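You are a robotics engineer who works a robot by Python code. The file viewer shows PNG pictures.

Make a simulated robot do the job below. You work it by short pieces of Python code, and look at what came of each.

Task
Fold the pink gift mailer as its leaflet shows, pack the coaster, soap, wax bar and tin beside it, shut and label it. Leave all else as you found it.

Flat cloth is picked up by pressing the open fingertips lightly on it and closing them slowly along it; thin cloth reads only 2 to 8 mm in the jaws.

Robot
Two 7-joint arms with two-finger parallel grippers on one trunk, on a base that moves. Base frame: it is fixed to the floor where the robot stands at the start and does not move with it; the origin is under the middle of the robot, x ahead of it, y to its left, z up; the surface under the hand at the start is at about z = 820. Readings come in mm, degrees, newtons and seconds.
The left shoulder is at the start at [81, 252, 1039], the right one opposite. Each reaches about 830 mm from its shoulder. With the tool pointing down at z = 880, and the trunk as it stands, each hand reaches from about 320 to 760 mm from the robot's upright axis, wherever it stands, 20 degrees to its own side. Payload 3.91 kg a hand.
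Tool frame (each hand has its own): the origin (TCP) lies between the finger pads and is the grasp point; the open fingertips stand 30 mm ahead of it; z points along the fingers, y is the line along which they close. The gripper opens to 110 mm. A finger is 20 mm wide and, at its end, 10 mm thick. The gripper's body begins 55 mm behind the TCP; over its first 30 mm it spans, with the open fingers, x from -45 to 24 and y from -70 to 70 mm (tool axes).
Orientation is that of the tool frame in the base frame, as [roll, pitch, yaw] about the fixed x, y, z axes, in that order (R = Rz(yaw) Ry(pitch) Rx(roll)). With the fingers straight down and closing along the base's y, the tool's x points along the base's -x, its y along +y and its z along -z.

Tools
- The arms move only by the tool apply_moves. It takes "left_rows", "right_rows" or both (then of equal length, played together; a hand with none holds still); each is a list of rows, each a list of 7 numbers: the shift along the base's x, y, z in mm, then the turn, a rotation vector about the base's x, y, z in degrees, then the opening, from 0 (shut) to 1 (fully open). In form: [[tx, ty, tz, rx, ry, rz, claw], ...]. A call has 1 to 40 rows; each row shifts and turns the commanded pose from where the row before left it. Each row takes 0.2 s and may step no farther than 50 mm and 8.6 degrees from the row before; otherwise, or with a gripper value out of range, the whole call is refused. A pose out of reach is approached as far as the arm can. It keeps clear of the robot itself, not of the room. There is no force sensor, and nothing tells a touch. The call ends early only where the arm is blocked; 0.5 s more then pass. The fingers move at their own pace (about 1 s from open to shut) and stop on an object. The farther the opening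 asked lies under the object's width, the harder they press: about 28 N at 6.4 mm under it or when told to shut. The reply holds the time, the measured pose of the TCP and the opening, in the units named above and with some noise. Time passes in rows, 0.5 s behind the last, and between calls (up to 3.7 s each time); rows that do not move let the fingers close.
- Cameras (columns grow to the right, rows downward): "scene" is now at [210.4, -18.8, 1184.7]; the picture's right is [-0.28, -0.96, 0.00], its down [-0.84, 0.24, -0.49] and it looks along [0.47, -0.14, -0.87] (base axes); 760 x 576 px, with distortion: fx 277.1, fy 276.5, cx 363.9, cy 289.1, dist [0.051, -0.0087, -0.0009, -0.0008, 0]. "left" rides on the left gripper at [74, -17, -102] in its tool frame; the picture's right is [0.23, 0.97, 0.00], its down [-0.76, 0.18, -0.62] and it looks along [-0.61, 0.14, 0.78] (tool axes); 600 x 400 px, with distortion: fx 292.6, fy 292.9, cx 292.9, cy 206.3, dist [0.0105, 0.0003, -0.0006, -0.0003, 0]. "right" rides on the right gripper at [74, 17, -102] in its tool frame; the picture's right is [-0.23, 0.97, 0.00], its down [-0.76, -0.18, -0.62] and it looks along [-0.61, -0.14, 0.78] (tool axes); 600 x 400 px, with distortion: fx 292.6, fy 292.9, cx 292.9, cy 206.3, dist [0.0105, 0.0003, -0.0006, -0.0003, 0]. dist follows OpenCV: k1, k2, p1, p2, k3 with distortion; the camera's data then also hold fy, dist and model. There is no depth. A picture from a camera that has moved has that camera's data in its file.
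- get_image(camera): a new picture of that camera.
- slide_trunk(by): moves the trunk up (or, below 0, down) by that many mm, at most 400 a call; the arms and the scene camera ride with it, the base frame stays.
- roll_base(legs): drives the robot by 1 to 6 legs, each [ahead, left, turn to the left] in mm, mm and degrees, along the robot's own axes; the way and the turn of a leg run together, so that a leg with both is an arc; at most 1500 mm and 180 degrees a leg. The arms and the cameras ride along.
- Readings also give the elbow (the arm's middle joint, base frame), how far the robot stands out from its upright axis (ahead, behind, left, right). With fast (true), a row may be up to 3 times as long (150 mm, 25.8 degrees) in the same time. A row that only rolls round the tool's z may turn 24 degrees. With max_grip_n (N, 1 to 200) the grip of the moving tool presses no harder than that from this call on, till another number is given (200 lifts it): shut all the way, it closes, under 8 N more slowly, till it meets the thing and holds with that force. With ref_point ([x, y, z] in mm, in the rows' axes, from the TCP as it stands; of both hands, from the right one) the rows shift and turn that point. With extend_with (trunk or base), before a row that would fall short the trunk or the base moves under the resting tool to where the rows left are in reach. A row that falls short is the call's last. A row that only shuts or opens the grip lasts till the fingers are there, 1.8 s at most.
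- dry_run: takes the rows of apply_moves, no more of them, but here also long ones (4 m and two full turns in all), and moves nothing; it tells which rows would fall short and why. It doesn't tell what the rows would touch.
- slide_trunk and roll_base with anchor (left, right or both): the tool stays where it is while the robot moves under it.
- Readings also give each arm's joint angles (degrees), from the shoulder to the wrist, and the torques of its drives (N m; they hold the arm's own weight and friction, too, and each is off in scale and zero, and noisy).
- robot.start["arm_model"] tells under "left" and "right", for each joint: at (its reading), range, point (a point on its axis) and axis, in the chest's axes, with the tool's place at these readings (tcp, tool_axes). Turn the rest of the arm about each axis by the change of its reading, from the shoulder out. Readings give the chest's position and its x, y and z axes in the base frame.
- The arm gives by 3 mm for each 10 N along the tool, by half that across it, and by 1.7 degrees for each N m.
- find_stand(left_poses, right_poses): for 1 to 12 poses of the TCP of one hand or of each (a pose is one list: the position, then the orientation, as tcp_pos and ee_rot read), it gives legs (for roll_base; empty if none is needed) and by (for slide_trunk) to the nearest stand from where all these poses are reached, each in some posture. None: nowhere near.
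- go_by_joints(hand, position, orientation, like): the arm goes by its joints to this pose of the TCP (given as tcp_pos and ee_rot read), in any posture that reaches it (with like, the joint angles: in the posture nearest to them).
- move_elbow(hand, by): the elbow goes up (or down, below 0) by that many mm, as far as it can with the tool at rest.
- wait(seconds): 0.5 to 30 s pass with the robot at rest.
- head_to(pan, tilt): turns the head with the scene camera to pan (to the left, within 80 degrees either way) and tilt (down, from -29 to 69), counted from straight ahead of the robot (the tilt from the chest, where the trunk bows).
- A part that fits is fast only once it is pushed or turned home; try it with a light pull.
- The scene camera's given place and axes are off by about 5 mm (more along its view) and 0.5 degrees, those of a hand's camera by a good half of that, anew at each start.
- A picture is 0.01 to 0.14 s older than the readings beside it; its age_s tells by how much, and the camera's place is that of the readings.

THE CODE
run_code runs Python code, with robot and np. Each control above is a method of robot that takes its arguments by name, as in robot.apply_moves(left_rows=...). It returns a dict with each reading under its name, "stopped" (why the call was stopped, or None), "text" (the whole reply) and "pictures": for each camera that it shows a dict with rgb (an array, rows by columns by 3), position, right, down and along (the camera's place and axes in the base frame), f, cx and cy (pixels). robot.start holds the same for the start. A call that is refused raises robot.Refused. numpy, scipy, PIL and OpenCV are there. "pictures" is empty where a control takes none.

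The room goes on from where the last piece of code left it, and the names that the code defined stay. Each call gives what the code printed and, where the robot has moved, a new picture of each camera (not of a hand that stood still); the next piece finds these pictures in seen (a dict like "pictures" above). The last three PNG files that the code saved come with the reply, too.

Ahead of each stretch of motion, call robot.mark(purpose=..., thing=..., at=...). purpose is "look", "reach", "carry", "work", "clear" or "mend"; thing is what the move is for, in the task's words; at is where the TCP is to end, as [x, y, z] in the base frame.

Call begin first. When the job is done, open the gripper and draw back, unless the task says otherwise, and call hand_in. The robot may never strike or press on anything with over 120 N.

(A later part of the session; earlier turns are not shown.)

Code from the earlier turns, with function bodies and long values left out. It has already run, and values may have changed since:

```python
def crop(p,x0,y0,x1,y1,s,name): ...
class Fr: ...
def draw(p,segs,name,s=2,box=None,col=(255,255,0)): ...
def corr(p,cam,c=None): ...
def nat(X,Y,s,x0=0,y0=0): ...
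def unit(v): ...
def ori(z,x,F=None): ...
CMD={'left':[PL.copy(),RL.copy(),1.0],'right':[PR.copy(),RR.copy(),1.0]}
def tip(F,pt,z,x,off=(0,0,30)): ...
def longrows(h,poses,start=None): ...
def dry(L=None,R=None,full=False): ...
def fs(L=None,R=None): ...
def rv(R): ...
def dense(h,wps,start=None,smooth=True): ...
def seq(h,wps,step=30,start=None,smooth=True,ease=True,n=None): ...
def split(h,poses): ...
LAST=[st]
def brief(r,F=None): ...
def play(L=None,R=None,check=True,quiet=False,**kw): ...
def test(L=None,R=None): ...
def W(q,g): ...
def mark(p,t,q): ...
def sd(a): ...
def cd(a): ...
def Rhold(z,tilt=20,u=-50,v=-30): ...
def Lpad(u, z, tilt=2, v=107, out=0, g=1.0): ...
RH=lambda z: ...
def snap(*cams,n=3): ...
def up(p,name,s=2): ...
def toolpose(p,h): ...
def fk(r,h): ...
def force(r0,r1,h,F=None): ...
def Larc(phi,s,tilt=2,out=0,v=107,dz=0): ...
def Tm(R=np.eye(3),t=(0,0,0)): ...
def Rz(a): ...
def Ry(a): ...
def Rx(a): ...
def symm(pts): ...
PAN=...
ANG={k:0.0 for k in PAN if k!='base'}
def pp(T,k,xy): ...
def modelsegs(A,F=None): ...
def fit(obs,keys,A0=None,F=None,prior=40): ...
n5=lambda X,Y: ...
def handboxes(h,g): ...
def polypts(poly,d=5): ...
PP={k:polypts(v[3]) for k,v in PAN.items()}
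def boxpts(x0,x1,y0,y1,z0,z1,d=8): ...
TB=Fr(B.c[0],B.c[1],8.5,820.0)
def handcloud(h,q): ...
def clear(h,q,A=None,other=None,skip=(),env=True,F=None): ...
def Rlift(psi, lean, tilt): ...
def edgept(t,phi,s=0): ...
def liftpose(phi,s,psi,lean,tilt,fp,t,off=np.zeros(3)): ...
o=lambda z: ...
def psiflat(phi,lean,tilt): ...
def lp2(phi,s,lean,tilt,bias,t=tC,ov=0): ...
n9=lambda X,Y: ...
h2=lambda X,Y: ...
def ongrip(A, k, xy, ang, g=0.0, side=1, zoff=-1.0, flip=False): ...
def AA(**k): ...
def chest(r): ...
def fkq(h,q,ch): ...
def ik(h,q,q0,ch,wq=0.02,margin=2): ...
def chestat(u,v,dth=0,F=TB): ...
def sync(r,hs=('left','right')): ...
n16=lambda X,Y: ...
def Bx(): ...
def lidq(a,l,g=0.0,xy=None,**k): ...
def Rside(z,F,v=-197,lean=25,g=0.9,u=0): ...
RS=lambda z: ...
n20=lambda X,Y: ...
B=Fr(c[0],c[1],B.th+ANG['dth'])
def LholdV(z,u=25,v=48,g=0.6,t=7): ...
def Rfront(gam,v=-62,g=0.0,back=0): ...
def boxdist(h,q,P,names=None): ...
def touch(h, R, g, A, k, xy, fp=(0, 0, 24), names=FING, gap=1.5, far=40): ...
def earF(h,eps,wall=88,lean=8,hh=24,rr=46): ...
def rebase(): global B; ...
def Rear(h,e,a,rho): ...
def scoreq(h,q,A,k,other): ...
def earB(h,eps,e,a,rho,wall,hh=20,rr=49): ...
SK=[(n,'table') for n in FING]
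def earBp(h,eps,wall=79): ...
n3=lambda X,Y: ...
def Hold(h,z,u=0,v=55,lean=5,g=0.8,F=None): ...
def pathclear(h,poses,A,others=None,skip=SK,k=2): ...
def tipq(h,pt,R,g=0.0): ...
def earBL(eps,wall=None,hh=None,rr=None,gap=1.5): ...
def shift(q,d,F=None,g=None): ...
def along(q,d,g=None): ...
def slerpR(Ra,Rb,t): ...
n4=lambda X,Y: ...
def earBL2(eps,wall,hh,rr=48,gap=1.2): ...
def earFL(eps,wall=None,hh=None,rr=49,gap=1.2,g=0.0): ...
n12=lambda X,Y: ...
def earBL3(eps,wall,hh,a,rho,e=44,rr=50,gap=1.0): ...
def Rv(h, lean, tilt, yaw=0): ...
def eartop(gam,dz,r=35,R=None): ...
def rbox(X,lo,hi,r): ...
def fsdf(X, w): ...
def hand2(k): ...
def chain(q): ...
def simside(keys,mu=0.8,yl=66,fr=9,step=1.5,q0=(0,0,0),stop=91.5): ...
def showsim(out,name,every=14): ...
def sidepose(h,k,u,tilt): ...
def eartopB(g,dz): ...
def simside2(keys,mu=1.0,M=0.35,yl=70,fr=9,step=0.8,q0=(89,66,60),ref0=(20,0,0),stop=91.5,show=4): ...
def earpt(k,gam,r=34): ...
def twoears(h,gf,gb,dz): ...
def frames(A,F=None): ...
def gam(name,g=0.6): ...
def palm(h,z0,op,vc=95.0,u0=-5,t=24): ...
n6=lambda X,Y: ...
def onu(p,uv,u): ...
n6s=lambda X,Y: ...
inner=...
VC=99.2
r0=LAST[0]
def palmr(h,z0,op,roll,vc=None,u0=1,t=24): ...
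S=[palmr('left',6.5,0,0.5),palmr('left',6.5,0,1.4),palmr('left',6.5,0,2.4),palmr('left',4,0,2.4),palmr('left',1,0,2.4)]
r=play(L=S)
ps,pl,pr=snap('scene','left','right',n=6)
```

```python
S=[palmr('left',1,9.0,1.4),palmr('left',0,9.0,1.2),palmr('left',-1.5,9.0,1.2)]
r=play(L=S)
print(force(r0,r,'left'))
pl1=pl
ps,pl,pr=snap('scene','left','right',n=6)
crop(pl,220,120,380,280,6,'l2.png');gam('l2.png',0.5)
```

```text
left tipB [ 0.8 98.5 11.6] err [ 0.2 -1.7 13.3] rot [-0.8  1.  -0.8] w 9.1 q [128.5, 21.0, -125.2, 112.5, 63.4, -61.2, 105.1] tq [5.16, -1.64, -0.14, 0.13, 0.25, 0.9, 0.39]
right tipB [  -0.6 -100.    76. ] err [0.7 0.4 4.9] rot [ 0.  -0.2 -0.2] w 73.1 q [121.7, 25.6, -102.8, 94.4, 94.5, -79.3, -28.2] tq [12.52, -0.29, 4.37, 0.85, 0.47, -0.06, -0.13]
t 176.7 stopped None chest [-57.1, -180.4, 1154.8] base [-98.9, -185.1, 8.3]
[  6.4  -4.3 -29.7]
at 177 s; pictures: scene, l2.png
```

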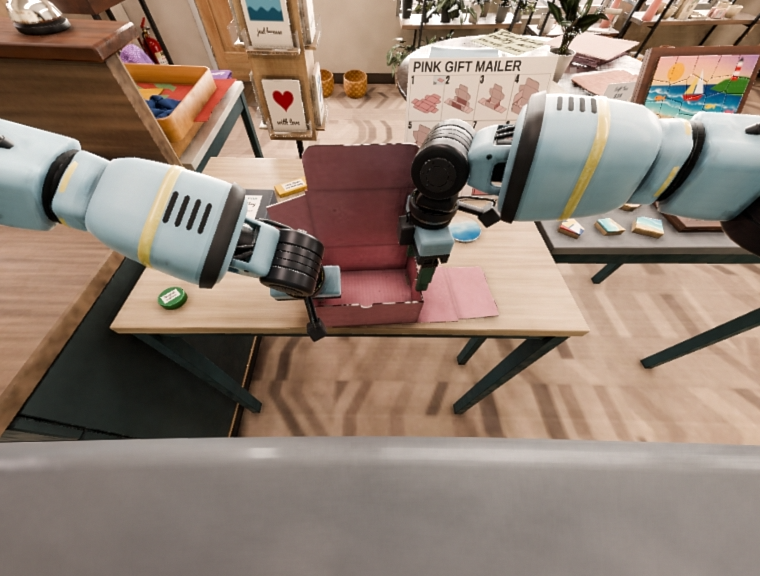

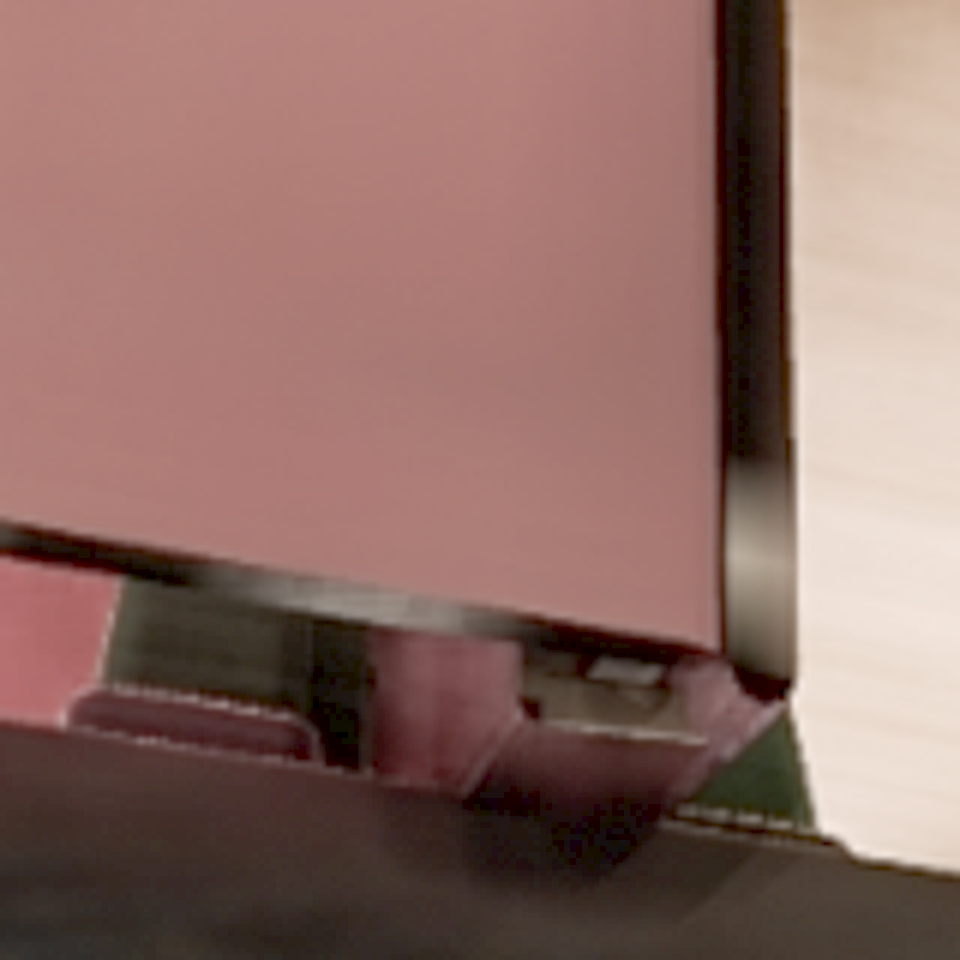

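```python
S=[palmr('left',7,9.0,0.6),palmr('left',14,12.5,0),palmr('left',21,13,0),palmr('left',23,24,0,vc=VC-1)]
mark('clear','left side wall of the mailer',S[-1])
r=play(L=S)
ps,pl,pr=snap('scene','left','right',n=8)
crop(pl,220,120,380,280,6,'l2.png');gam('l2.png',0.5)
```

```text
left tipB [ 3.9 97.6 23.7] err [ 2.7 -0.5  0.6] rot [-0.1 -0.3  0. ] w 24.1 q [129.4, 21.1, -125.0, 113.8, 62.7, -61.9, 107.2] tq [17.56, -0.15, 7.56, 0.06, -0.29, 0.04, 0.03]
right tipB [ -0.6 -99.9  75.9] err [0.8 0.5 4.8] rot [-0.   0.  -0.2] w 73.2 q [121.4, 25.6, -103.0, 94.5, 94.4, -79.1, -28.1] tq [12.99, 0.34, 4.8, -0.63, -0.27, 0.36, -0.17]
t 178.1 stopped None chest [-56.6, -180.0, 1156.3] base [-98.9, -185.1, 8.3]
at 178 s; pictures: scene, left, l2.png
```

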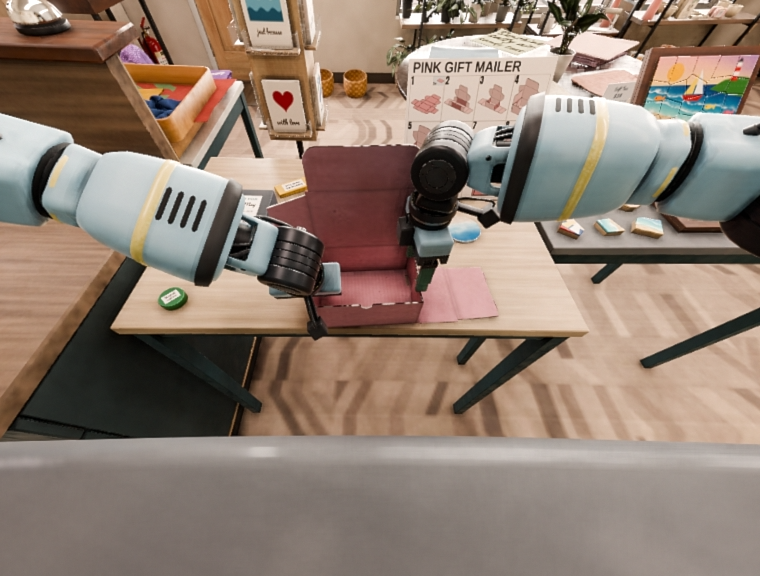

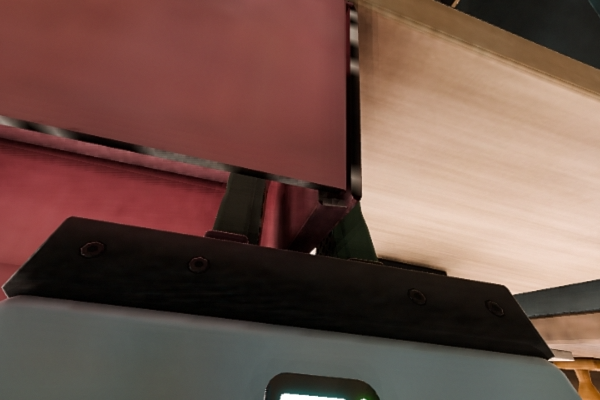

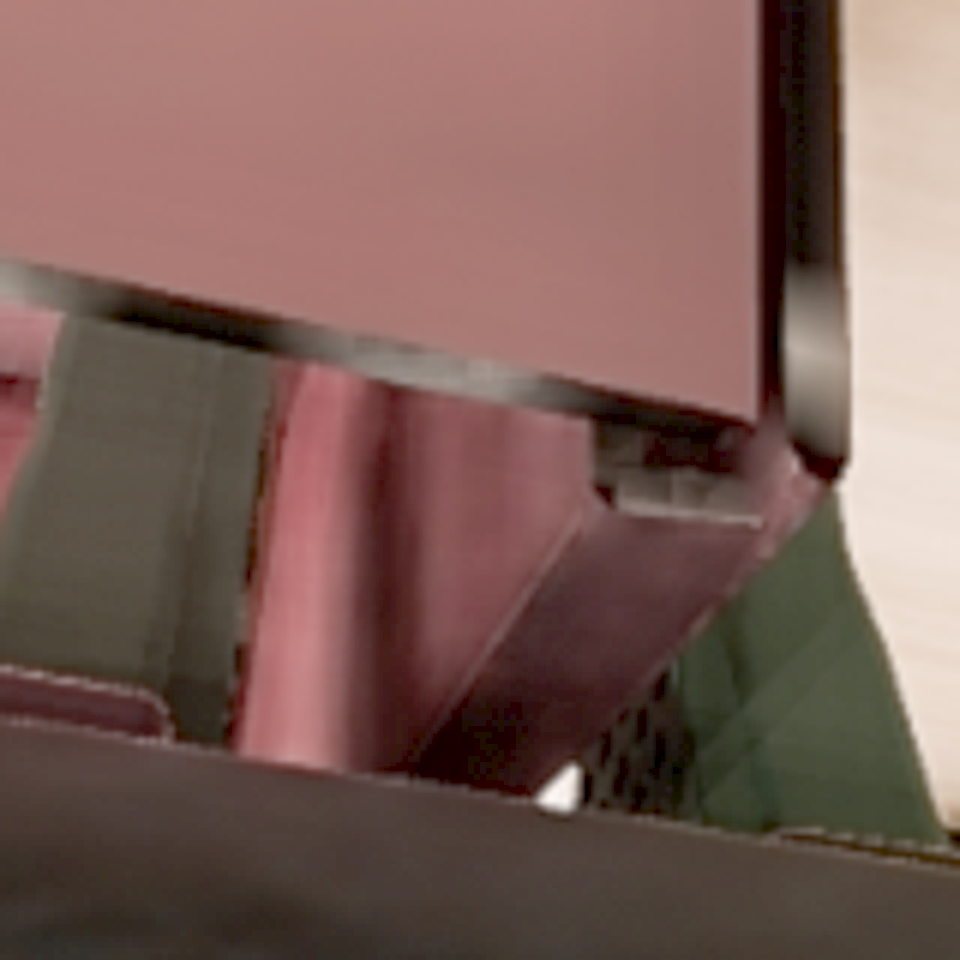

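```python
ANG.update(oL=89.3,sL=85,iL=95.5,back=84,front=84,eBR=78,eFR=88)
from collections import OrderedDict
def samplepoly(poly,d=4.0):
    from matplotlib.path import Path
try:
    print({k:len(v) for k,v in PP.items()})
except Exception as e: print(e)
def earBx(h,eps,wall,hh,a,rho,e=44,rr=50,gap=1.0):
    s=-1 if h=='right' else 1;k='eBR' if h=='right' else 'eBL'
    A=AA(back=wall,**{k:eps});R=Rear(h,e,a,rho)
    return touch(h,R,0.0,A,k,(rr,-s*hh),fp=(0,0,26),far=25,gap=gap),A
res=[]
for e in(44,48,52):
  for a in(16,20,24):
    for rho in(-30,-38,-46):
        q,A=earBx('right',165,83.5,14,a,rho,e);c=clear('right',q,A,other=CMD['left'],skip=SK+['f+tip','f-tip'])
        res.append((c[0][0],e,a,rho,c[:3]))
for x in sorted(res,reverse=True)[:6]: print(x)
```

```text
{'base': 1390, 'front': 858, 'back': 862, 'lid': 1251, 'tuck': 666, 'wL': 384, 'wR': 384, 'eBL': 274, 'eBR': 277, 'eFR': 274, 'eFL': 277, 'oL': 624, 'sL': 137, 'iL': 566, 'oR': 624, 'sR': 137, 'iR': 566}
(9.2, 48, 24, -38, [(9.2, 'rail', 'eFR'), (9.3, 'f-', 'eBR'), (11.5, 'cam', 'eFR')])
(8.9, 52, 24, -30, [(8.9, 'f-', 'eBR'), (10.9, 'rail', 'eFR'), (11.1, 'body', 'wR')])
(8.7, 52, 24, -38, [(8.7, 'f-', 'eBR'), (10.4, 'plug', 'wR'), (11.7, 'cam', 'eFR')])
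(8.3, 44, 20, -46, [(8.3, 'plug', 'wR'), (9.0, 'f-', 'eBR'), (9.7, 'rail', 'eFR')])
(7.9, 48, 20, -38, [(7.9, 'f-', 'eBR'), (8.3, 'neck', 'wR'), (8.7, 'plug', 'wR')])
(7.8, 44, 24, -46, [(7.8, 'rail', 'eFR'), (7.9, 'cam', 'eFR'), (9.5, 'cam', 'front')])
at 178 s; pictures: none, as the robot has not moved
```

```python
# resample the changed side panels
for s_ in 'LR':
    PP['o'+s_]=PP['o'+s_]*[78.5/80.5,1];PP['s'+s_]=PP['s'+s_]*[5.8/6,1];PP['i'+s_]=PP['i'+s_]*[81.5/80,1]
c=tuple(CMD['right']);qL=palm('left',23,0,VC,u0=1)
def rel(dop,dz): return (c[0]+[0,0,dz],c[1],c[2]+dop/110)
Rrel=[c,c,rel(4,1.5),rel(8,3.5),rel(12,6),rel(15,9),rel(16,13)]
tab=((72,83,20,14,-32,46),(95,83,20,16,-34,47),(115,83,18,18,-36,48),(135,83,16,20,-38,48),(152,83,14.5,22,-38,48),(165,83,14,22,-38,48))
EW=[earBx('right',*t)[0] for t in tab]
Rw=[tipq('right',(3,-112,98),slerpR(c[1],EW[0][1],0.2),0.6),tipq('right',(12,-138,80),slerpR(c[1],EW[0][1],0.6),0.25),tipq('right',(26,-138,40),EW[0][1],0.0),shift(EW[0],(0,-2,0))]
SR=Rrel+seq('right',Rw,start=Rrel[-1],step=30)
pathclear('right',SR[6:],AA(),[qL],k=2)
for t,q in zip(tab,EW): print(t[0],np.round(B.l(q[0]+q[1]@[0,0,30])),clear('right',q,AA(back=83,eBR=t[0]),other=qL,skip=SK)[2:5])
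test(L=[qL],R=SR+EW)
mark('reach','back-right ear of the mailer (left hand holds the box)',SR[-1])
r=play(L=[qL],R=SR)
ps,pl,pr=snap('scene','left','right',n=4)
crop(pl,220,120,380,280,5,'l2.png');gam('l2.png',0.5)
draw(pr,modelsegs(ANG),'r.png',2)
draw(ps,modelsegs(ANG),'s.png',6,(290,200,510,350))
```

```text
0 [  -1. -100.   84.] 0.82 [(6.5, 'f-tip', 'eBR'), (6.6, 'f+tip', 'eFR')]
1 [  -1. -102.   87.] 0.78 [(9.3, 'f-tip', 'eBR'), (9.9, 'f+tip', 'eFR')]
2 [   1. -106.   93.] 0.71 [(13.9, 'rail', 'lid'), (13.9, 'rail', 'wR')]
3 [   3. -111.   98.] 0.62 [(10.8, 'rail', 'wR'), (13.2, 'body', 'wR')]
4 [   4. -117.   97.] 0.54 [(8.0, 'rail', 'wR'), (11.3, 'body', 'wR')]
5 [   6. -124.   94.] 0.46 [(6.2, 'rail', 'wR'), (10.4, 'body', 'wR')]
6 [   8. -131.   90.] 0.39 [(4.2, 'rail', 'wR'), (9.0, 'body', 'wR')]
7 [  10. -136.   84.] 0.31 [(13.6, 'rail', 'wR'), (17.8, 'body', 'wR')]
8 [  13. -138.   79.] 0.24 [(22.6, 'f+tip', 'eBR'), (23.6, 'rail', 'wR')]
9 [  16. -139.   73.] 0.18 [(17.9, 'f+tip', 'eBR'), (25.5, 'f-tip', 'eBR')]
10 [  19. -139.   66.] 0.13 [(13.2, 'f+tip', 'eBR'), (25.6, 'f-tip', 'eBR')]
11 [  22. -139.   57.] 0.08 [(12.6, 'f+tip', 'eBR'), (25.3, 'f-tip', 'eBR')]
12 [  25. -138.   45.] 0.02 [(15.9, 'f+tip', 'eBR'), (24.5, 'f-tip', 'eBR')]
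13 [  27. -134.   33.] 0.0 [(13.8, 'f+tip', 'eBR'), (21.1, 'f-tip', 'eBR')]
14 [  29. -127.   24.] 0.0 [(7.9, 'f+tip', 'eBR'), (12.9, 'f-tip', 'oR')]
72 [  29. -125.   24.] [(9.9, 'f+', 'eBR'), (13.1, 'f-tip', 'oR'), (16.5, 'f+tip', 'oR')]
95 [  22. -106.   25.] [(13.4, 'f+', 'eBR'), (13.8, 'f-tip', 'oR'), (15.3, 'f+tip', 'eFR')]
115 [ 22. -87.  23.] [(6.8, 'f+', 'eFR'), (11.9, 'f-tip', 'base'), (12.4, 'f-tip', 'oR')]
135 [ 29. -70.  20.] [(8.5, 'f+', 'eFR'), (9.1, 'f-tip', 'base'), (9.8, 'rail', 'eFR')]
152 [ 38. -59.  17.] [(6.7, 'f-tip', 'base'), (7.3, 'rail', 'eFR'), (10.5, 'f+tip', 'base')]
165 [ 46. -53.  16.] [(4.8, 'f-tip', 'base'), (8.7, 'f-', 'eBR'), (9.1, 'f+tip', 'base')]
27 every row is in reach
left tipB [ 4.1 97.8 23.5] err [ 3.  -1.3  0.4] rot [-0.2 -0.3 -0. ] w 9.0 q [129.7, 21.3, -124.9, 114.1, 62.6, -62.0, 107.3] tq [15.98, 0.04, 6.73, 0.36, -0.36, 0.09, 0.19]
right tipB [  30.1 -126.9   22.8] err [ 0.7  0.5 -1. ] rot [ 0.1 -0.1 -0.1] w 0.0 q [98.9, 47.4, -90.8, 93.5, 110.7, -43.5, -18.3] tq [16.56, 2.87, 9.39, 1.62, 0.28, 0.51, -0.11]
t 182.7 stopped None chest [-55.3, -179.9, 1155.5] base [-98.9, -185.1, 8.3]
at 183 s; pictures: scene, right, left, l2.png, r.png, s.png
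```

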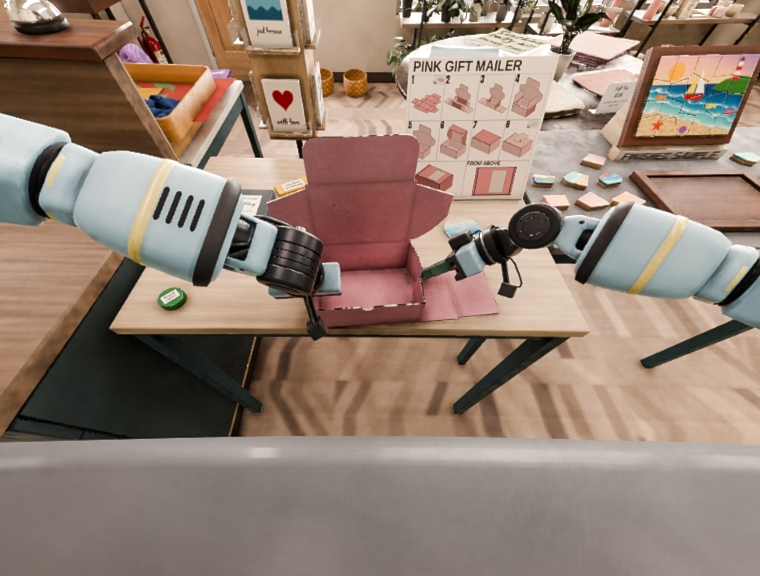

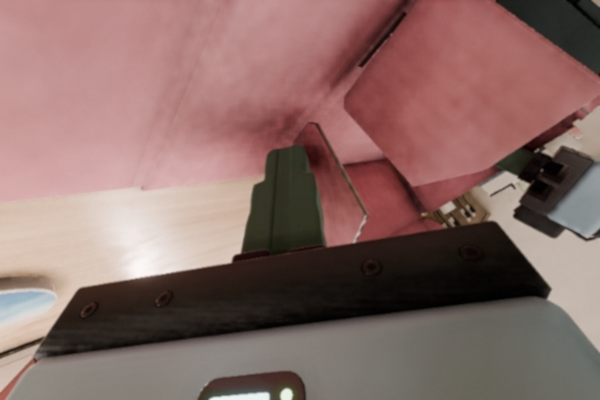

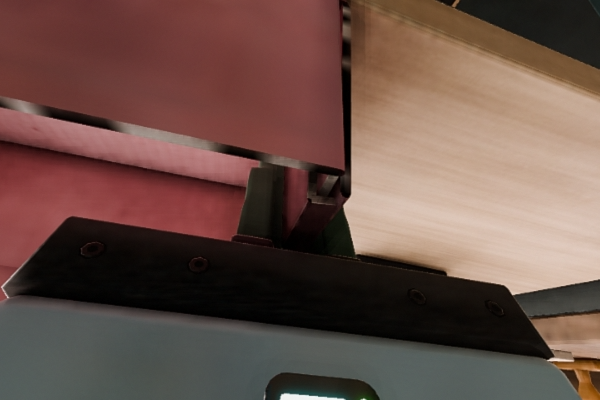

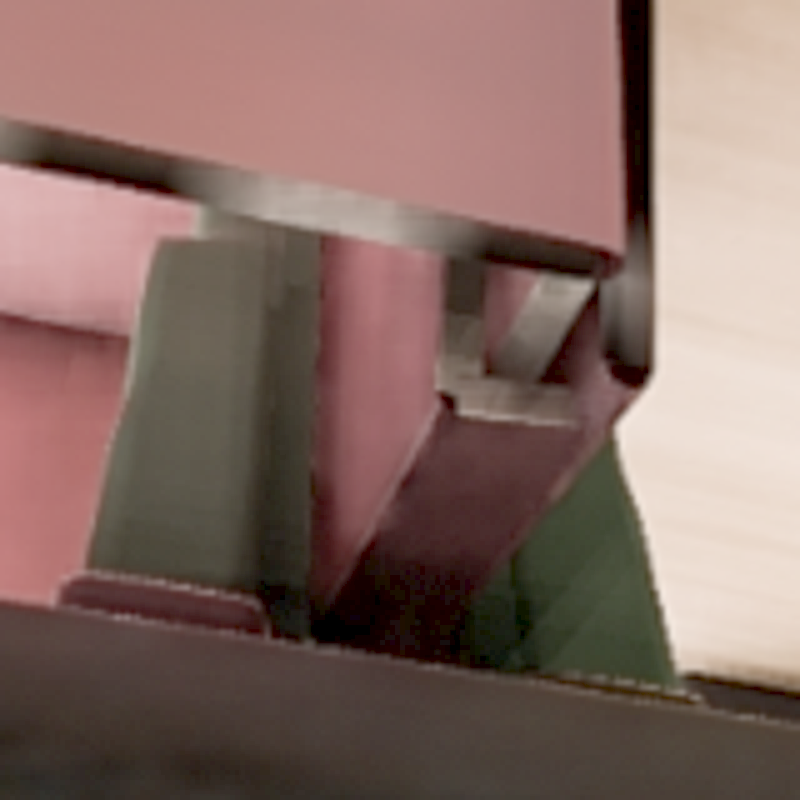

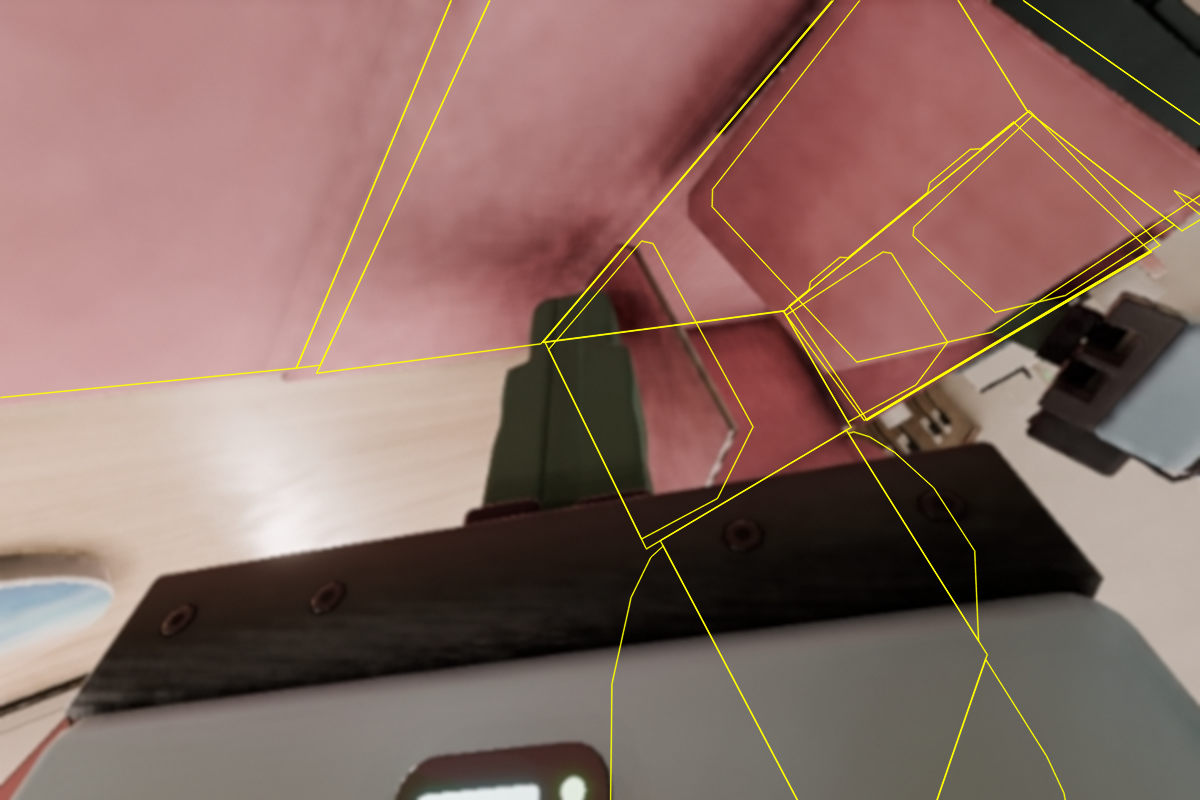

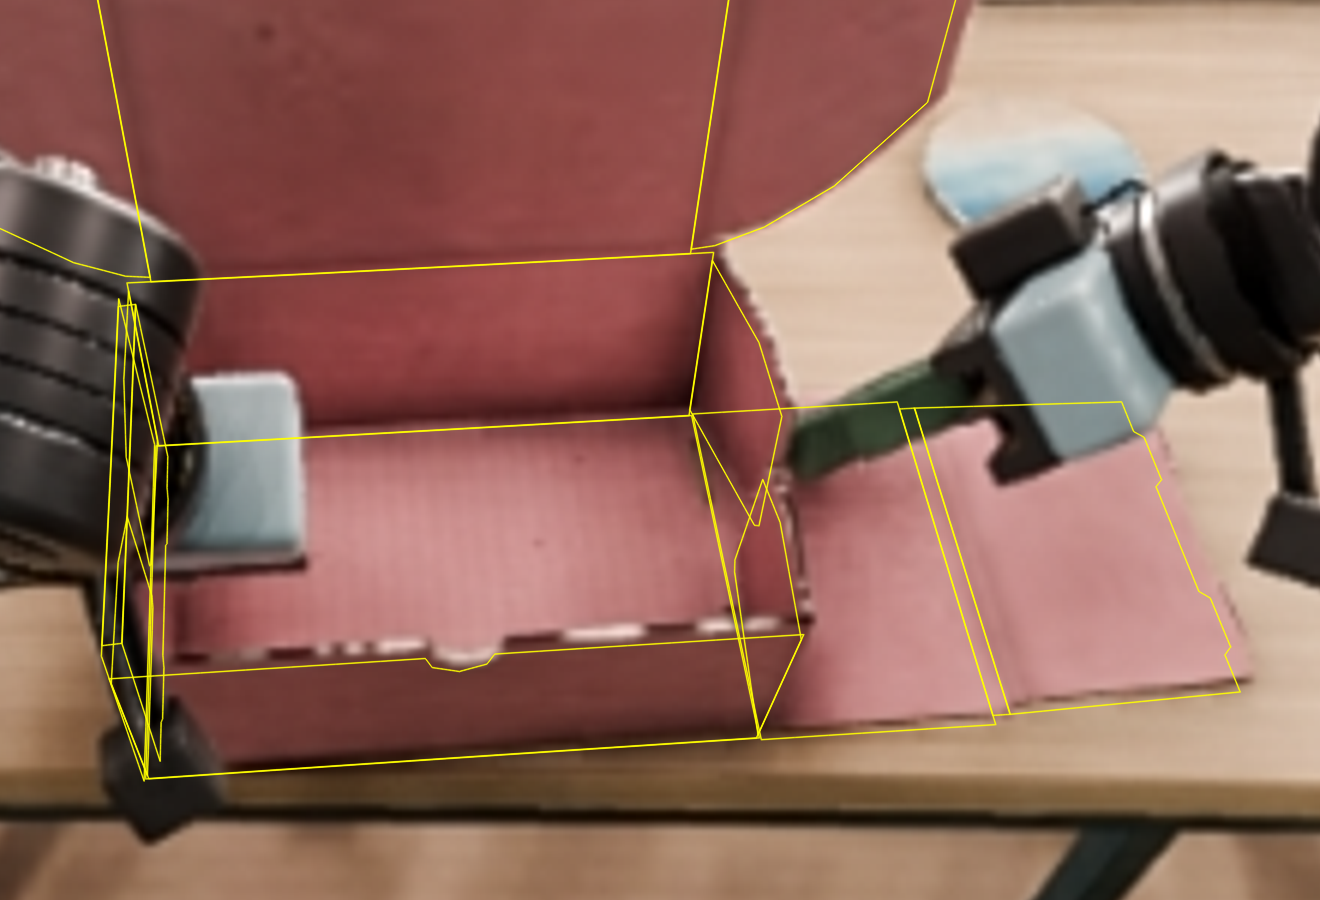

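```python
n6t=lambda X,Y: nat(X,Y,6,290,200)
obs=[(pr,'eBR',(64,6),h2(630,246)),(pr,'eBR',(64,60),h2(733,428)),(pr,'eFR',(64,-6),h2(688,212)),(pr,'oR',(78.5,70),h2(292,379)),(pr,'iL',(78.5,-63.5),h2(783,316)),
     (ps,'iR',(78.5,-63.5),n6t(1253,676)),(ps,'front',(78.5,100),n6t(812,618)),(ps,'front',(68,0),n6t(463,660)),(ps,'back',(78.5,-100),n6t(722,243)),(pl,'front',(78.5,-100),nat(620,262,5,220,120)),(pl,'oL',(78.5,70),nat(630,375,5,220,120))]
A=fit(obs,['front','back','eFR','eBR','du','dv','dth'],AA())
draw(pr,modelsegs(A),'r.png',2)
crop(pr,330,130,450,240,8,'r2.png');gam('r2.png')
```

```text
{'front': 84.0, 'back': 85.6, 'eFR': 81.8, 'eBR': 74.7, 'du': 1.1, 'dv': -1.5, 'dth': 0.8} res [[-0.3, 0.1], [0.4, 0.2], [0.3, -1.1], [9.2, 1.1], [2.9, -5.5], [-1.9, 0.4], [-0.3, 1.3], [0.7, 1.2], [-1.3, 1.3], [0.1, 0.2], [-3.1, 0.8]]
at 183 s; pictures: r.png, r2.png
```

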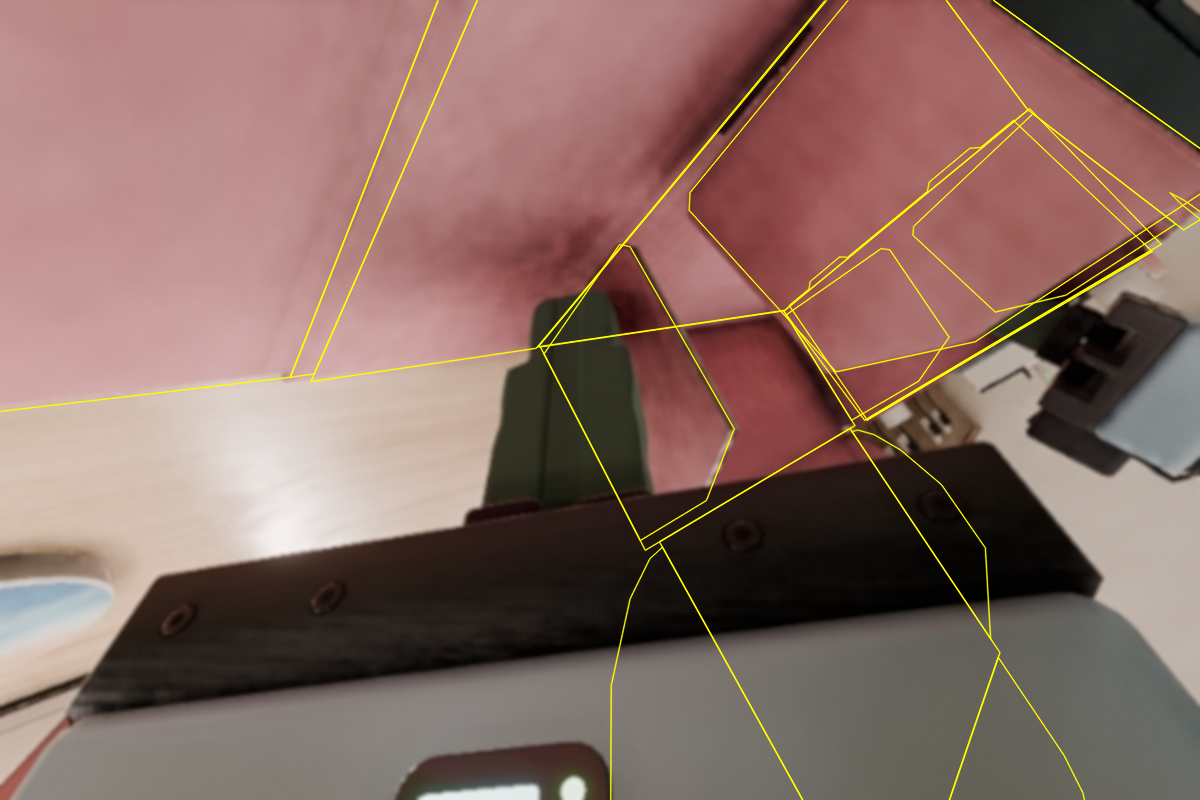

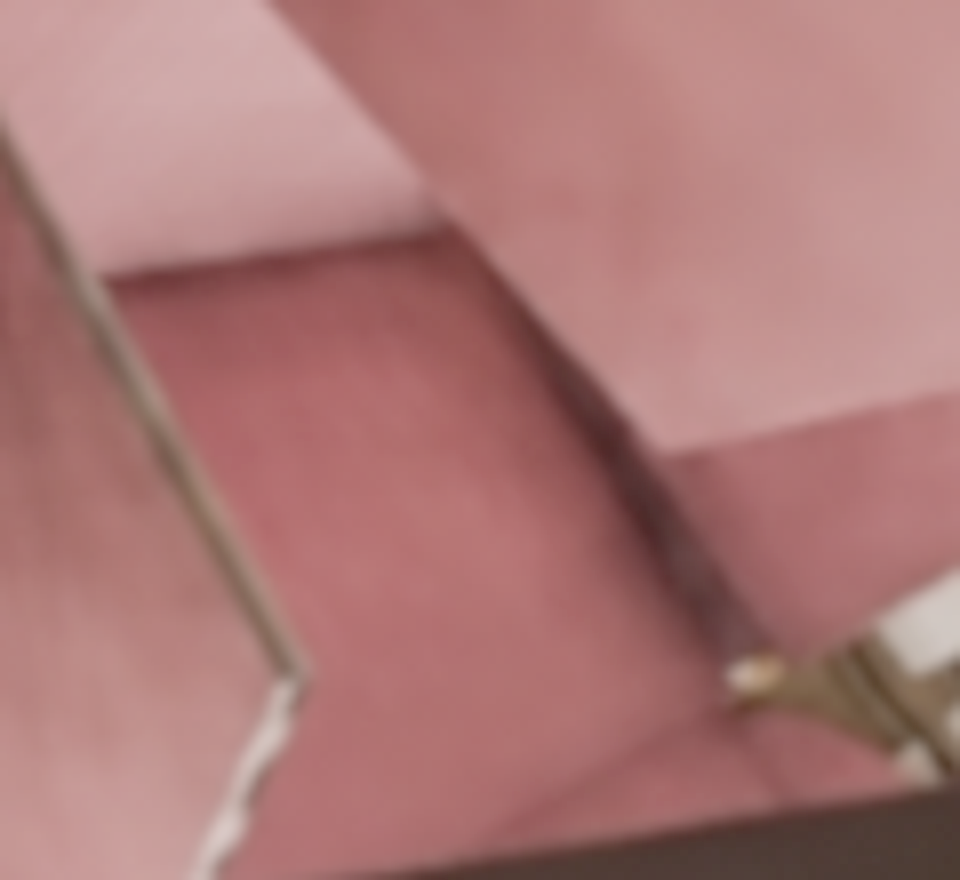

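```python
ANG.update(front=84,back=84.5,eFR=83,eBR=75,du=1.0,dv=-1.7,dth=0.7)
tab=((75,84,20,14,-32,46),(95,84,20,16,-34,47),(115,84,18,18,-36,48),(135,84,16,20,-38,48),(152,84,15,22,-38,48),(165,83.5,14.5,22,-38,48))
EW=[earBx('right',*t)[0] for t in tab]
S=seq('right',EW,step=19)
ret=[earBx('right',*t)[0] for t in ((150,84,13.5,22,-38,48),(130,84,13,20,-39,48),(110,84,13,16,-40,48),(90,84,14,12,-42,48),(80,84,16,10,-44,48))]
S+=[S[-1]]+seq('right',ret,start=S[-1],step=22)
def earFx(h,eps,wall,hh,a,rho,e=44,rr=50,gap=1.0):
    s=-1 if h=='right' else 1;k='eFR' if h=='right' else 'eFL'
    A=AA(front=wall,**{k:eps});R=Rear(h,e,a,rho)
    return touch(h,R,0.0,A,k,(rr,s*hh),fp=(0,0,26),far=25,gap=gap),A
nud=[earFx('right',*t)[0] for t in ((76,84,20,8,-48,48),(96,84,20,8,-52,48),(72,84,22,8,-58,48))]
S+=seq('right',nud,start=S[-1],step=16)
pathclear('right',S,AA(),[CMD['left']],skip=SK+['eBR'],k=2)
mark('mend','back-right ear of the mailer, which sprang back too far',EW[-1])
r=play(R=S)
ps,pl,pr=snap('scene','left','right',n=4)
A=AA(eBR=89,eFR=87)
crop(pl,220,120,380,280,5,'l2.png');gam('l2.png',0.5)
draw(pr,modelsegs(A),'r.png',2)
draw(ps,modelsegs(A),'s.png',6,(290,200,510,350))
```

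```text
0 [  30. -122.   23.] 0.0 [(12.3, 'f-tip', 'oR'), (16.0, 'f+tip', 'oR')]
1 [  25. -111.   24.] 0.0 [(12.9, 'f-tip', 'oR'), (15.9, 'f+', 'eFR')]
2 [ 23. -96.  23.] 0.0 [(6.0, 'f+', 'eFR'), (11.3, 'f+tip', 'eFR')]
3 [ 27. -80.  21.] 0.0 [(5.7, 'f+', 'eFR'), (9.6, 'f-tip', 'base')]
4 [ 34. -66.  18.] 0.0 [(6.6, 'rail', 'eFR'), (7.5, 'f-tip', 'base')]
5 [ 43. -57.  17.] 0.0 [(6.1, 'f-tip', 'base'), (7.4, 'rail', 'eFR')]
6 [ 48. -54.  16.] 0.0 [(5.0, 'f-tip', 'base'), (9.4, 'f+tip', 'base')]
7 [ 48. -54.  16.] 0.0 [(5.0, 'f-tip', 'base'), (9.4, 'f+tip', 'base')]
8 [ 43. -58.  16.] 0.0 [(5.2, 'f-tip', 'base'), (6.4, 'rail', 'eFR')]
9 [ 33. -67.  16.] 0.0 [(4.7, 'rail', 'eFR'), (5.4, 'f-tip', 'base')]
10 [ 26. -84.  17.] 0.0 [(5.5, 'f+', 'eFR'), (5.9, 'f-tip', 'base')]
11 [  22. -101.   17.] 0.0 [(6.2, 'f+', 'eFR'), (6.3, 'f-tip', 'oR')]
12 [  25. -114.   18.] 0.0 [(7.3, 'f-tip', 'oR'), (11.8, 'f+tip', 'oR')]
13 [  27. -120.   19.] 0.0 [(8.4, 'f-tip', 'oR'), (13.1, 'f+tip', 'oR')]
14 [  19. -121.   20.] 0.0 [(9.3, 'f-tip', 'oR'), (13.5, 'f+tip', 'eFR')]
15 [   3. -123.   21.] 0.0 [(7.7, 'f+tip', 'eFR'), (10.1, 'f-tip', 'oR')]
16 [ -13. -124.   22.] 0.0 [(4.8, 'f+tip', 'eFR'), (10.1, 'f-tip', 'eFR')]
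17 [ -22. -123.   23.] 0.0 [(4.8, 'f+tip', 'eFR'), (10.2, 'f-tip', 'eFR')]
18 [ -22. -117.   24.] 0.0 [(1.0, 'f+tip', 'eFR'), (5.2, 'f-tip', 'eFR')]
19 [ -18. -105.   24.] 0.0 [(-4.1, 'f+tip', 'eFR'), (-2.9, 'f-tip', 'eFR')]
20 [ -20. -110.   24.] 0.0 [(-4.2, 'f+tip', 'eFR'), (0.2, 'f-tip', 'eFR')]
21 [ -23. -121.   25.] 0.0 [(2.6, 'f+tip', 'eFR'), (9.1, 'f-tip', 'eFR')]
22 [ -26. -128.   25.] 0.0 [(10.6, 'f+tip', 'eFR'), (14.4, 'f-tip', 'oR')]
left tipB [ 3.9 97.9 23.5] err [ 2.7 -1.2  0.4] rot [-0.2 -0.4 -0. ] w 9.0 q [130.1, 21.4, -124.7, 114.3, 62.8, -62.2, 107.3] tq [15.99, -0.02, 6.6, 0.26, -0.54, 0.08, 0.14]
right tipB [ -25.7 -126.6   24.5] err [-0.   1.6 -0.5] rot [-0.1 -0.2  0.1] w 0.0 q [102.8, 52.5, -96.2, 104.1, 109.6, -43.5, 7.9] tq [15.75, 2.77, 8.79, 1.68, 0.21, 0.57, -0.06]
t 187.8 stopped None chest [-54.5, -179.8, 1154.3] base [-98.9, -185.1, 8.3]
at 188 s; pictures: scene, right, l2.png, r.png, s.png
```

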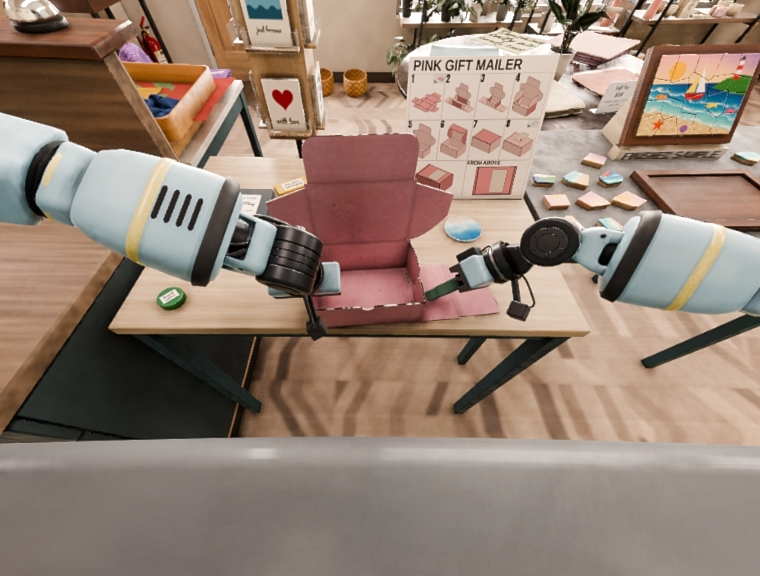

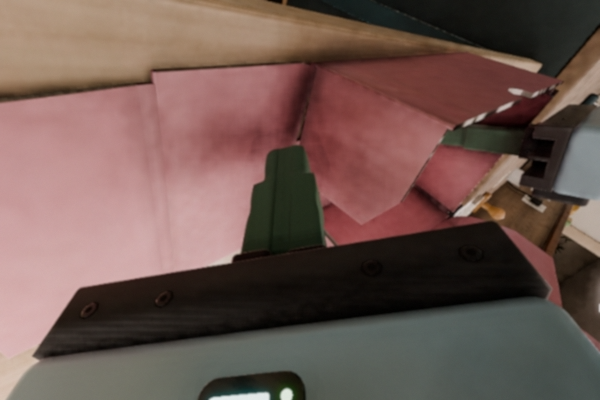

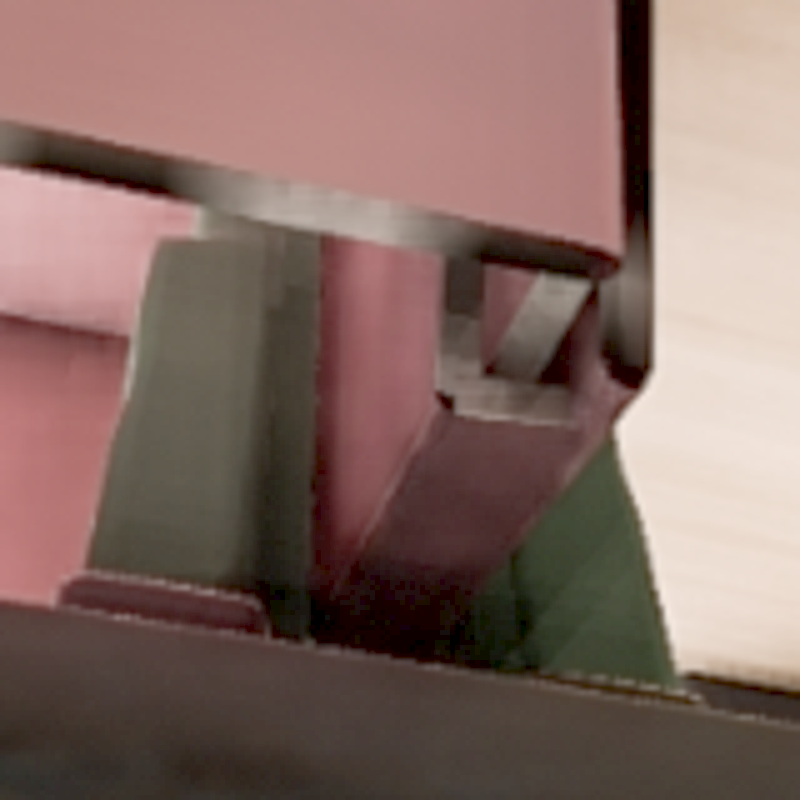

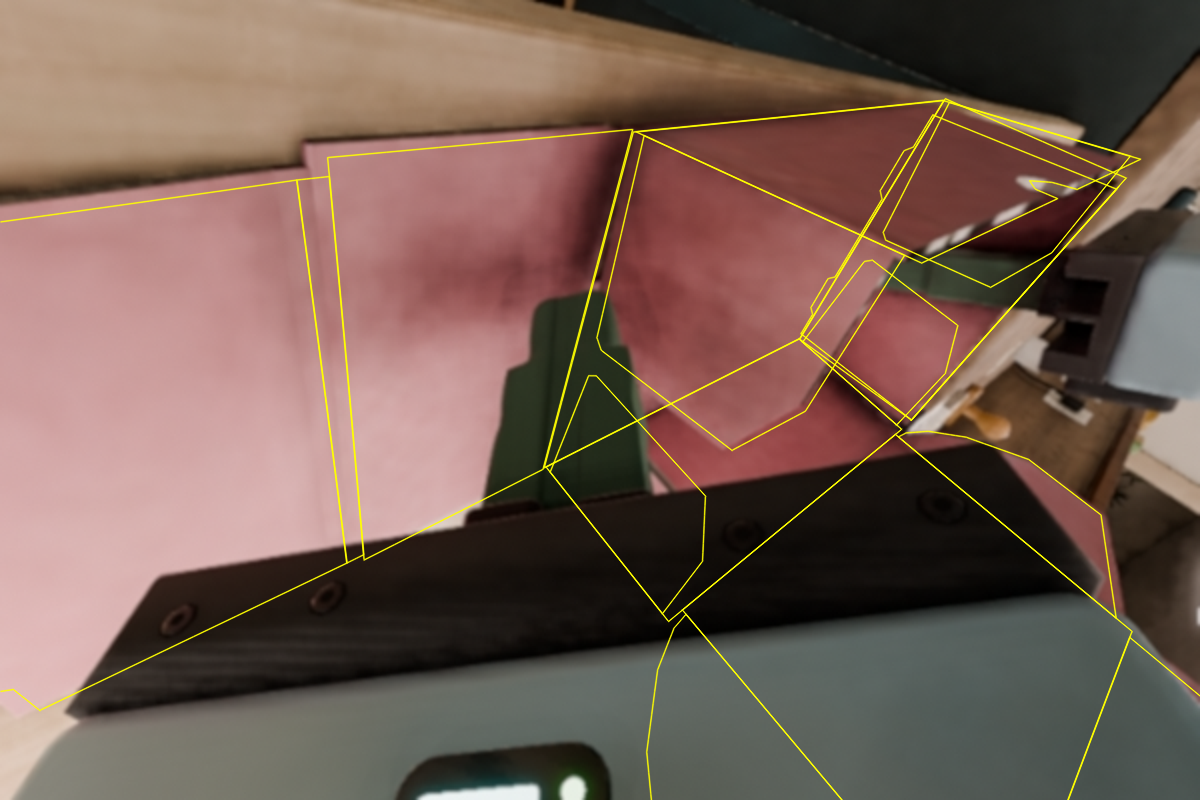

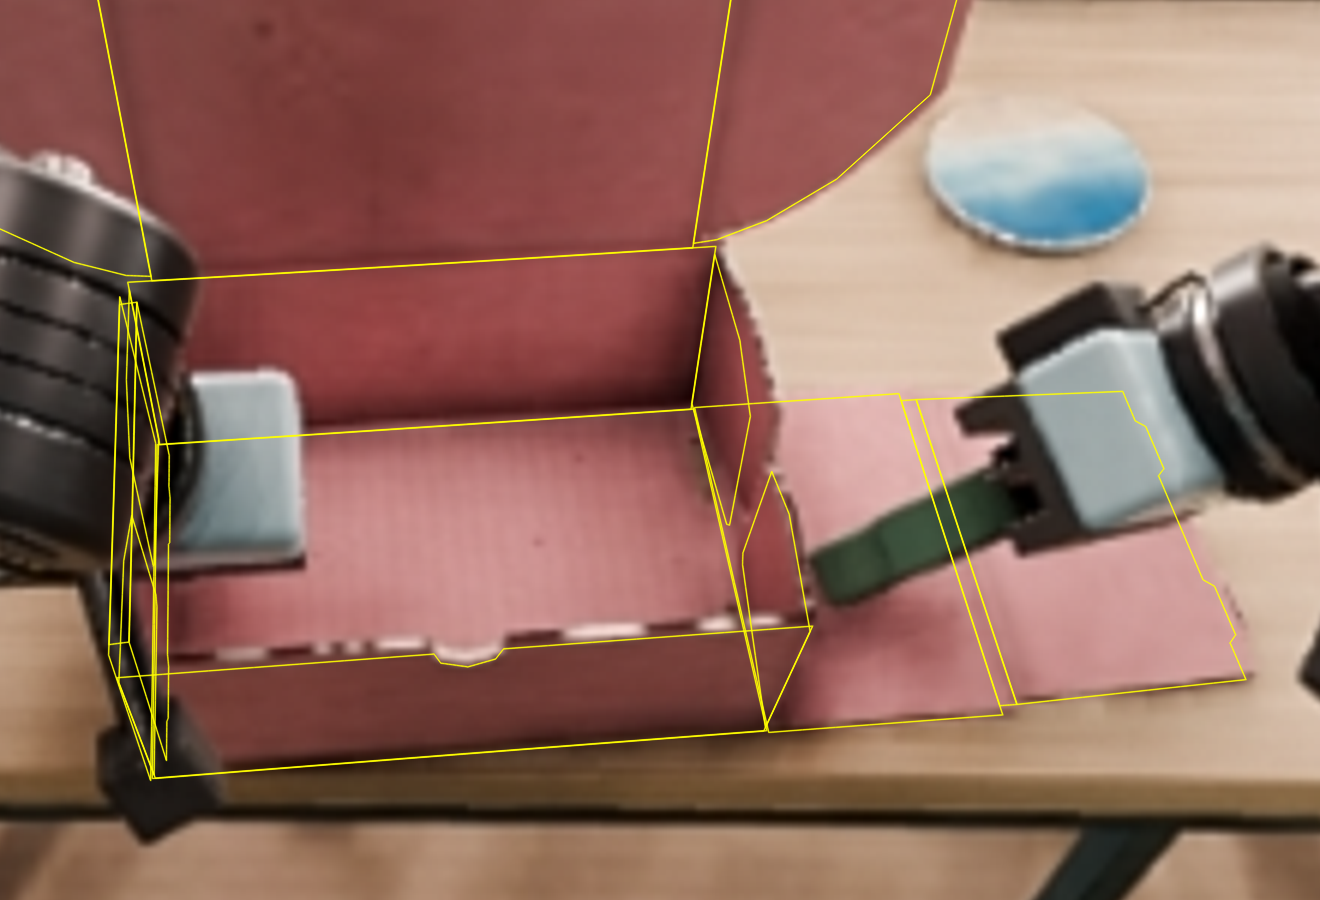

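```python
ANG.update(eBR=84,eFR=86);rebase()
Bold=B
c2=TB.w([5,-3,0]);B2=Fr(c2[0],c2[1],TB.th)
qL0=tuple(CMD['left'])
def carry(q,F0,F1,t,tilt=0,lift=0):
    # pose q, fixed to the box in frame F0, with the box moved share t toward F1 and tipped about its left foot
    c=F0.c+(F1.c-F0.c)*t;F=Fr(c[0],c[1],F0.th+(F1.th-F0.th)*t)
    p=F0.l(q[0]);R=F0.R.T@q[1];pv=np.array([0,102.7,0]);Q=Rx(-tilt)
    return (F.w(pv+Q@(p-pv)+[0,0,lift]),F.R@Q@R,q[2])
B=B2
VC=99.2
qh=sidepose('right',(258,14,40,0),0,8);ny=qh[1][:,1]*np.sign(-qh[1][:,1]@B.R[:,1]);qh=(qh[0]+ny*2,qh[1],0.0);qpre=along(qh,-40)
c=tuple(CMD['right'])
Rw=[tipq('right',(-40,-160,62),slerpR(c[1],qh[1],0.25)),tipq('right',(-20,-250,82),slerpR(c[1],qh[1],0.75)),tipq('right',(-5,-295,62),qh[1]),qpre]
SR=seq('right',Rw,step=30);n=len(SR)
ts=np.clip((np.arange(n)+1-2)/(n-2),0,1);ts=ts*ts*(3-2*ts)
SL=[carry(qL0,Bold,B2,t,4.5*t,1.2*min(1,3*t)) for t in ts]
for i,(q,t) in enumerate(zip(SR,ts)):
    cc=Bold.c+(B2.c-Bold.c)*t;F=Fr(cc[0],cc[1],Bold.th+(B2.th-Bold.th)*t)
    print(i,np.round(B.l(q[0]+q[1]@[0,0,30])),clear('right',q,AA(tl=-(1+4.5*t)),F=F,skip=SK)[:2])
print(clear('right',qh,AA(tl=-5.3))[:5])
test(L=SL,R=SR+[qh])
```

```text
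B [-17.3  -4.7   0. ] 5.0
0 [ -40. -135.   34.] [(18.9, 'f+tip', 'eFR'), (19.1, 'f-tip', 'oR')]
1 [ -40. -147.   51.] [(31.2, 'f+tip', 'eFR'), (36.1, 'f-tip', 'oR')]
2 [ -40. -166.   65.] [(48.4, 'f-tip', 'oR'), (49.1, 'f-tip', 'sR')]
3 [ -36. -190.   73.] [(53.7, 'f-tip', 'iR'), (54.9, 'f-tip', 'sR')]
4 [ -29. -217.   79.] [(55.1, 'f-tip', 'iR'), (61.6, 'f+tip', 'iR')]
5 [ -22. -243.   82.] [(52.0, 'f-tip', 'iR'), (58.7, 'f+tip', 'iR')]
6 [ -14. -271.   78.] [(44.2, 'f-tip', 'iR'), (49.1, 'f+tip', 'iR')]
7 [  -6. -294.   66.] [(43.0, 'f+tip', 'iR'), (43.1, 'f-tip', 'iR')]
8 [  -4. -293.   50.] [(29.7, 'f+tip', 'iR'), (32.4, 'f-tip', 'iR')]
9 [  -4. -289.   40.] [(20.6, 'f+tip', 'iR'), (26.6, 'f-tip', 'iR')]
[(1.8, 'f-tip', 'table'), (4.9, 'f+', 'iR'), (6.4, 'f+tip', 'iR'), (8.2, 'f+tip', 'table'), (16.3, 'f-tip', 'iR')]
11 every row is in reach
at 188 s; pictures: scene
```

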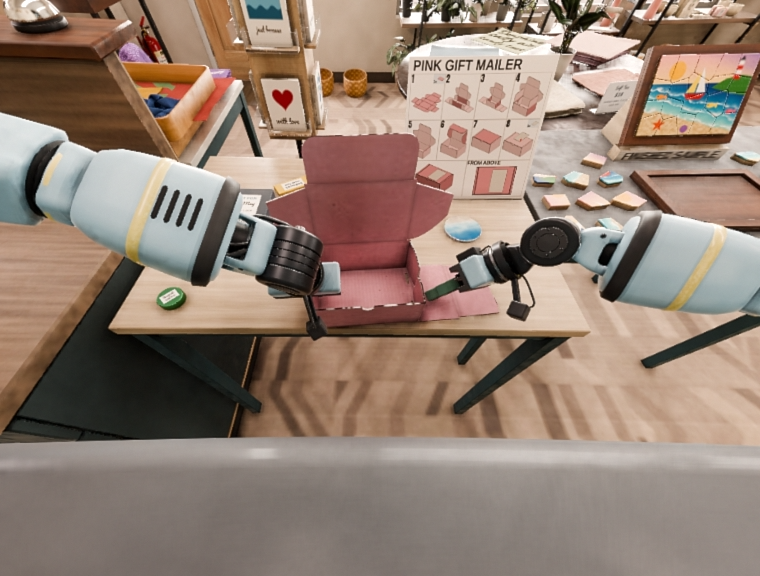

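```python
qh=shift(qh,(0,0,6));qpre=along(qh,-40)
Rw=[tipq('right',(-40,-160,62),slerpR(c[1],qh[1],0.25)),tipq('right',(-20,-250,86),slerpR(c[1],qh[1],0.75)),tipq('right',(-5,-295,68),qh[1]),qpre]
SR=seq('right',Rw,step=28);n=len(SR)
ts=np.clip((np.arange(n)+1-2)/(n-2),0,1);ts=ts*ts*(3-2*ts)
SL=[carry(qL0,Bold,B2,t,5.5*t,1.2*min(1,3*t)) for t in ts]
mark('reach','right side wall of the mailer (left hand tips the box)',qpre)
r=play(L=SL,R=SR)
ps,pl,pr=snap('scene','left','right',n=4)
A=AA(tl=-6.3)
draw(pr,modelsegs(A),'r.png',2)
draw(ps,modelsegs(A),'s.png',4,(230,110,550,360))
```

```text
left tipB [  3.3 104.2  22.9] err [ 2.   1.2 -1.4] rot [-0.3 -0.2  0. ] w 9.0 q [129.1, 26.1, -125.0, 110.1, 62.7, -52.2, 97.2] tq [18.62, 0.58, 8.02, -0.11, -0.17, 0.25, 0.01]
right tipB [  -2.2 -288.5   45.5] err [ 1.5  0.6 -0.4] rot [0.1 0.  0.1] w 0.0 q [103.0, 64.7, -92.2, 90.9, 123.5, -56.4, 7.2] tq [14.69, 3.75, 9.35, 0.69, 0.5, 0.24, -0.08]
t 190.8 stopped None chest [-55.8, -179.9, 1156.3] base [-98.9, -185.1, 8.3]
at 191 s; pictures: scene, right, left, r.png, s.png
```

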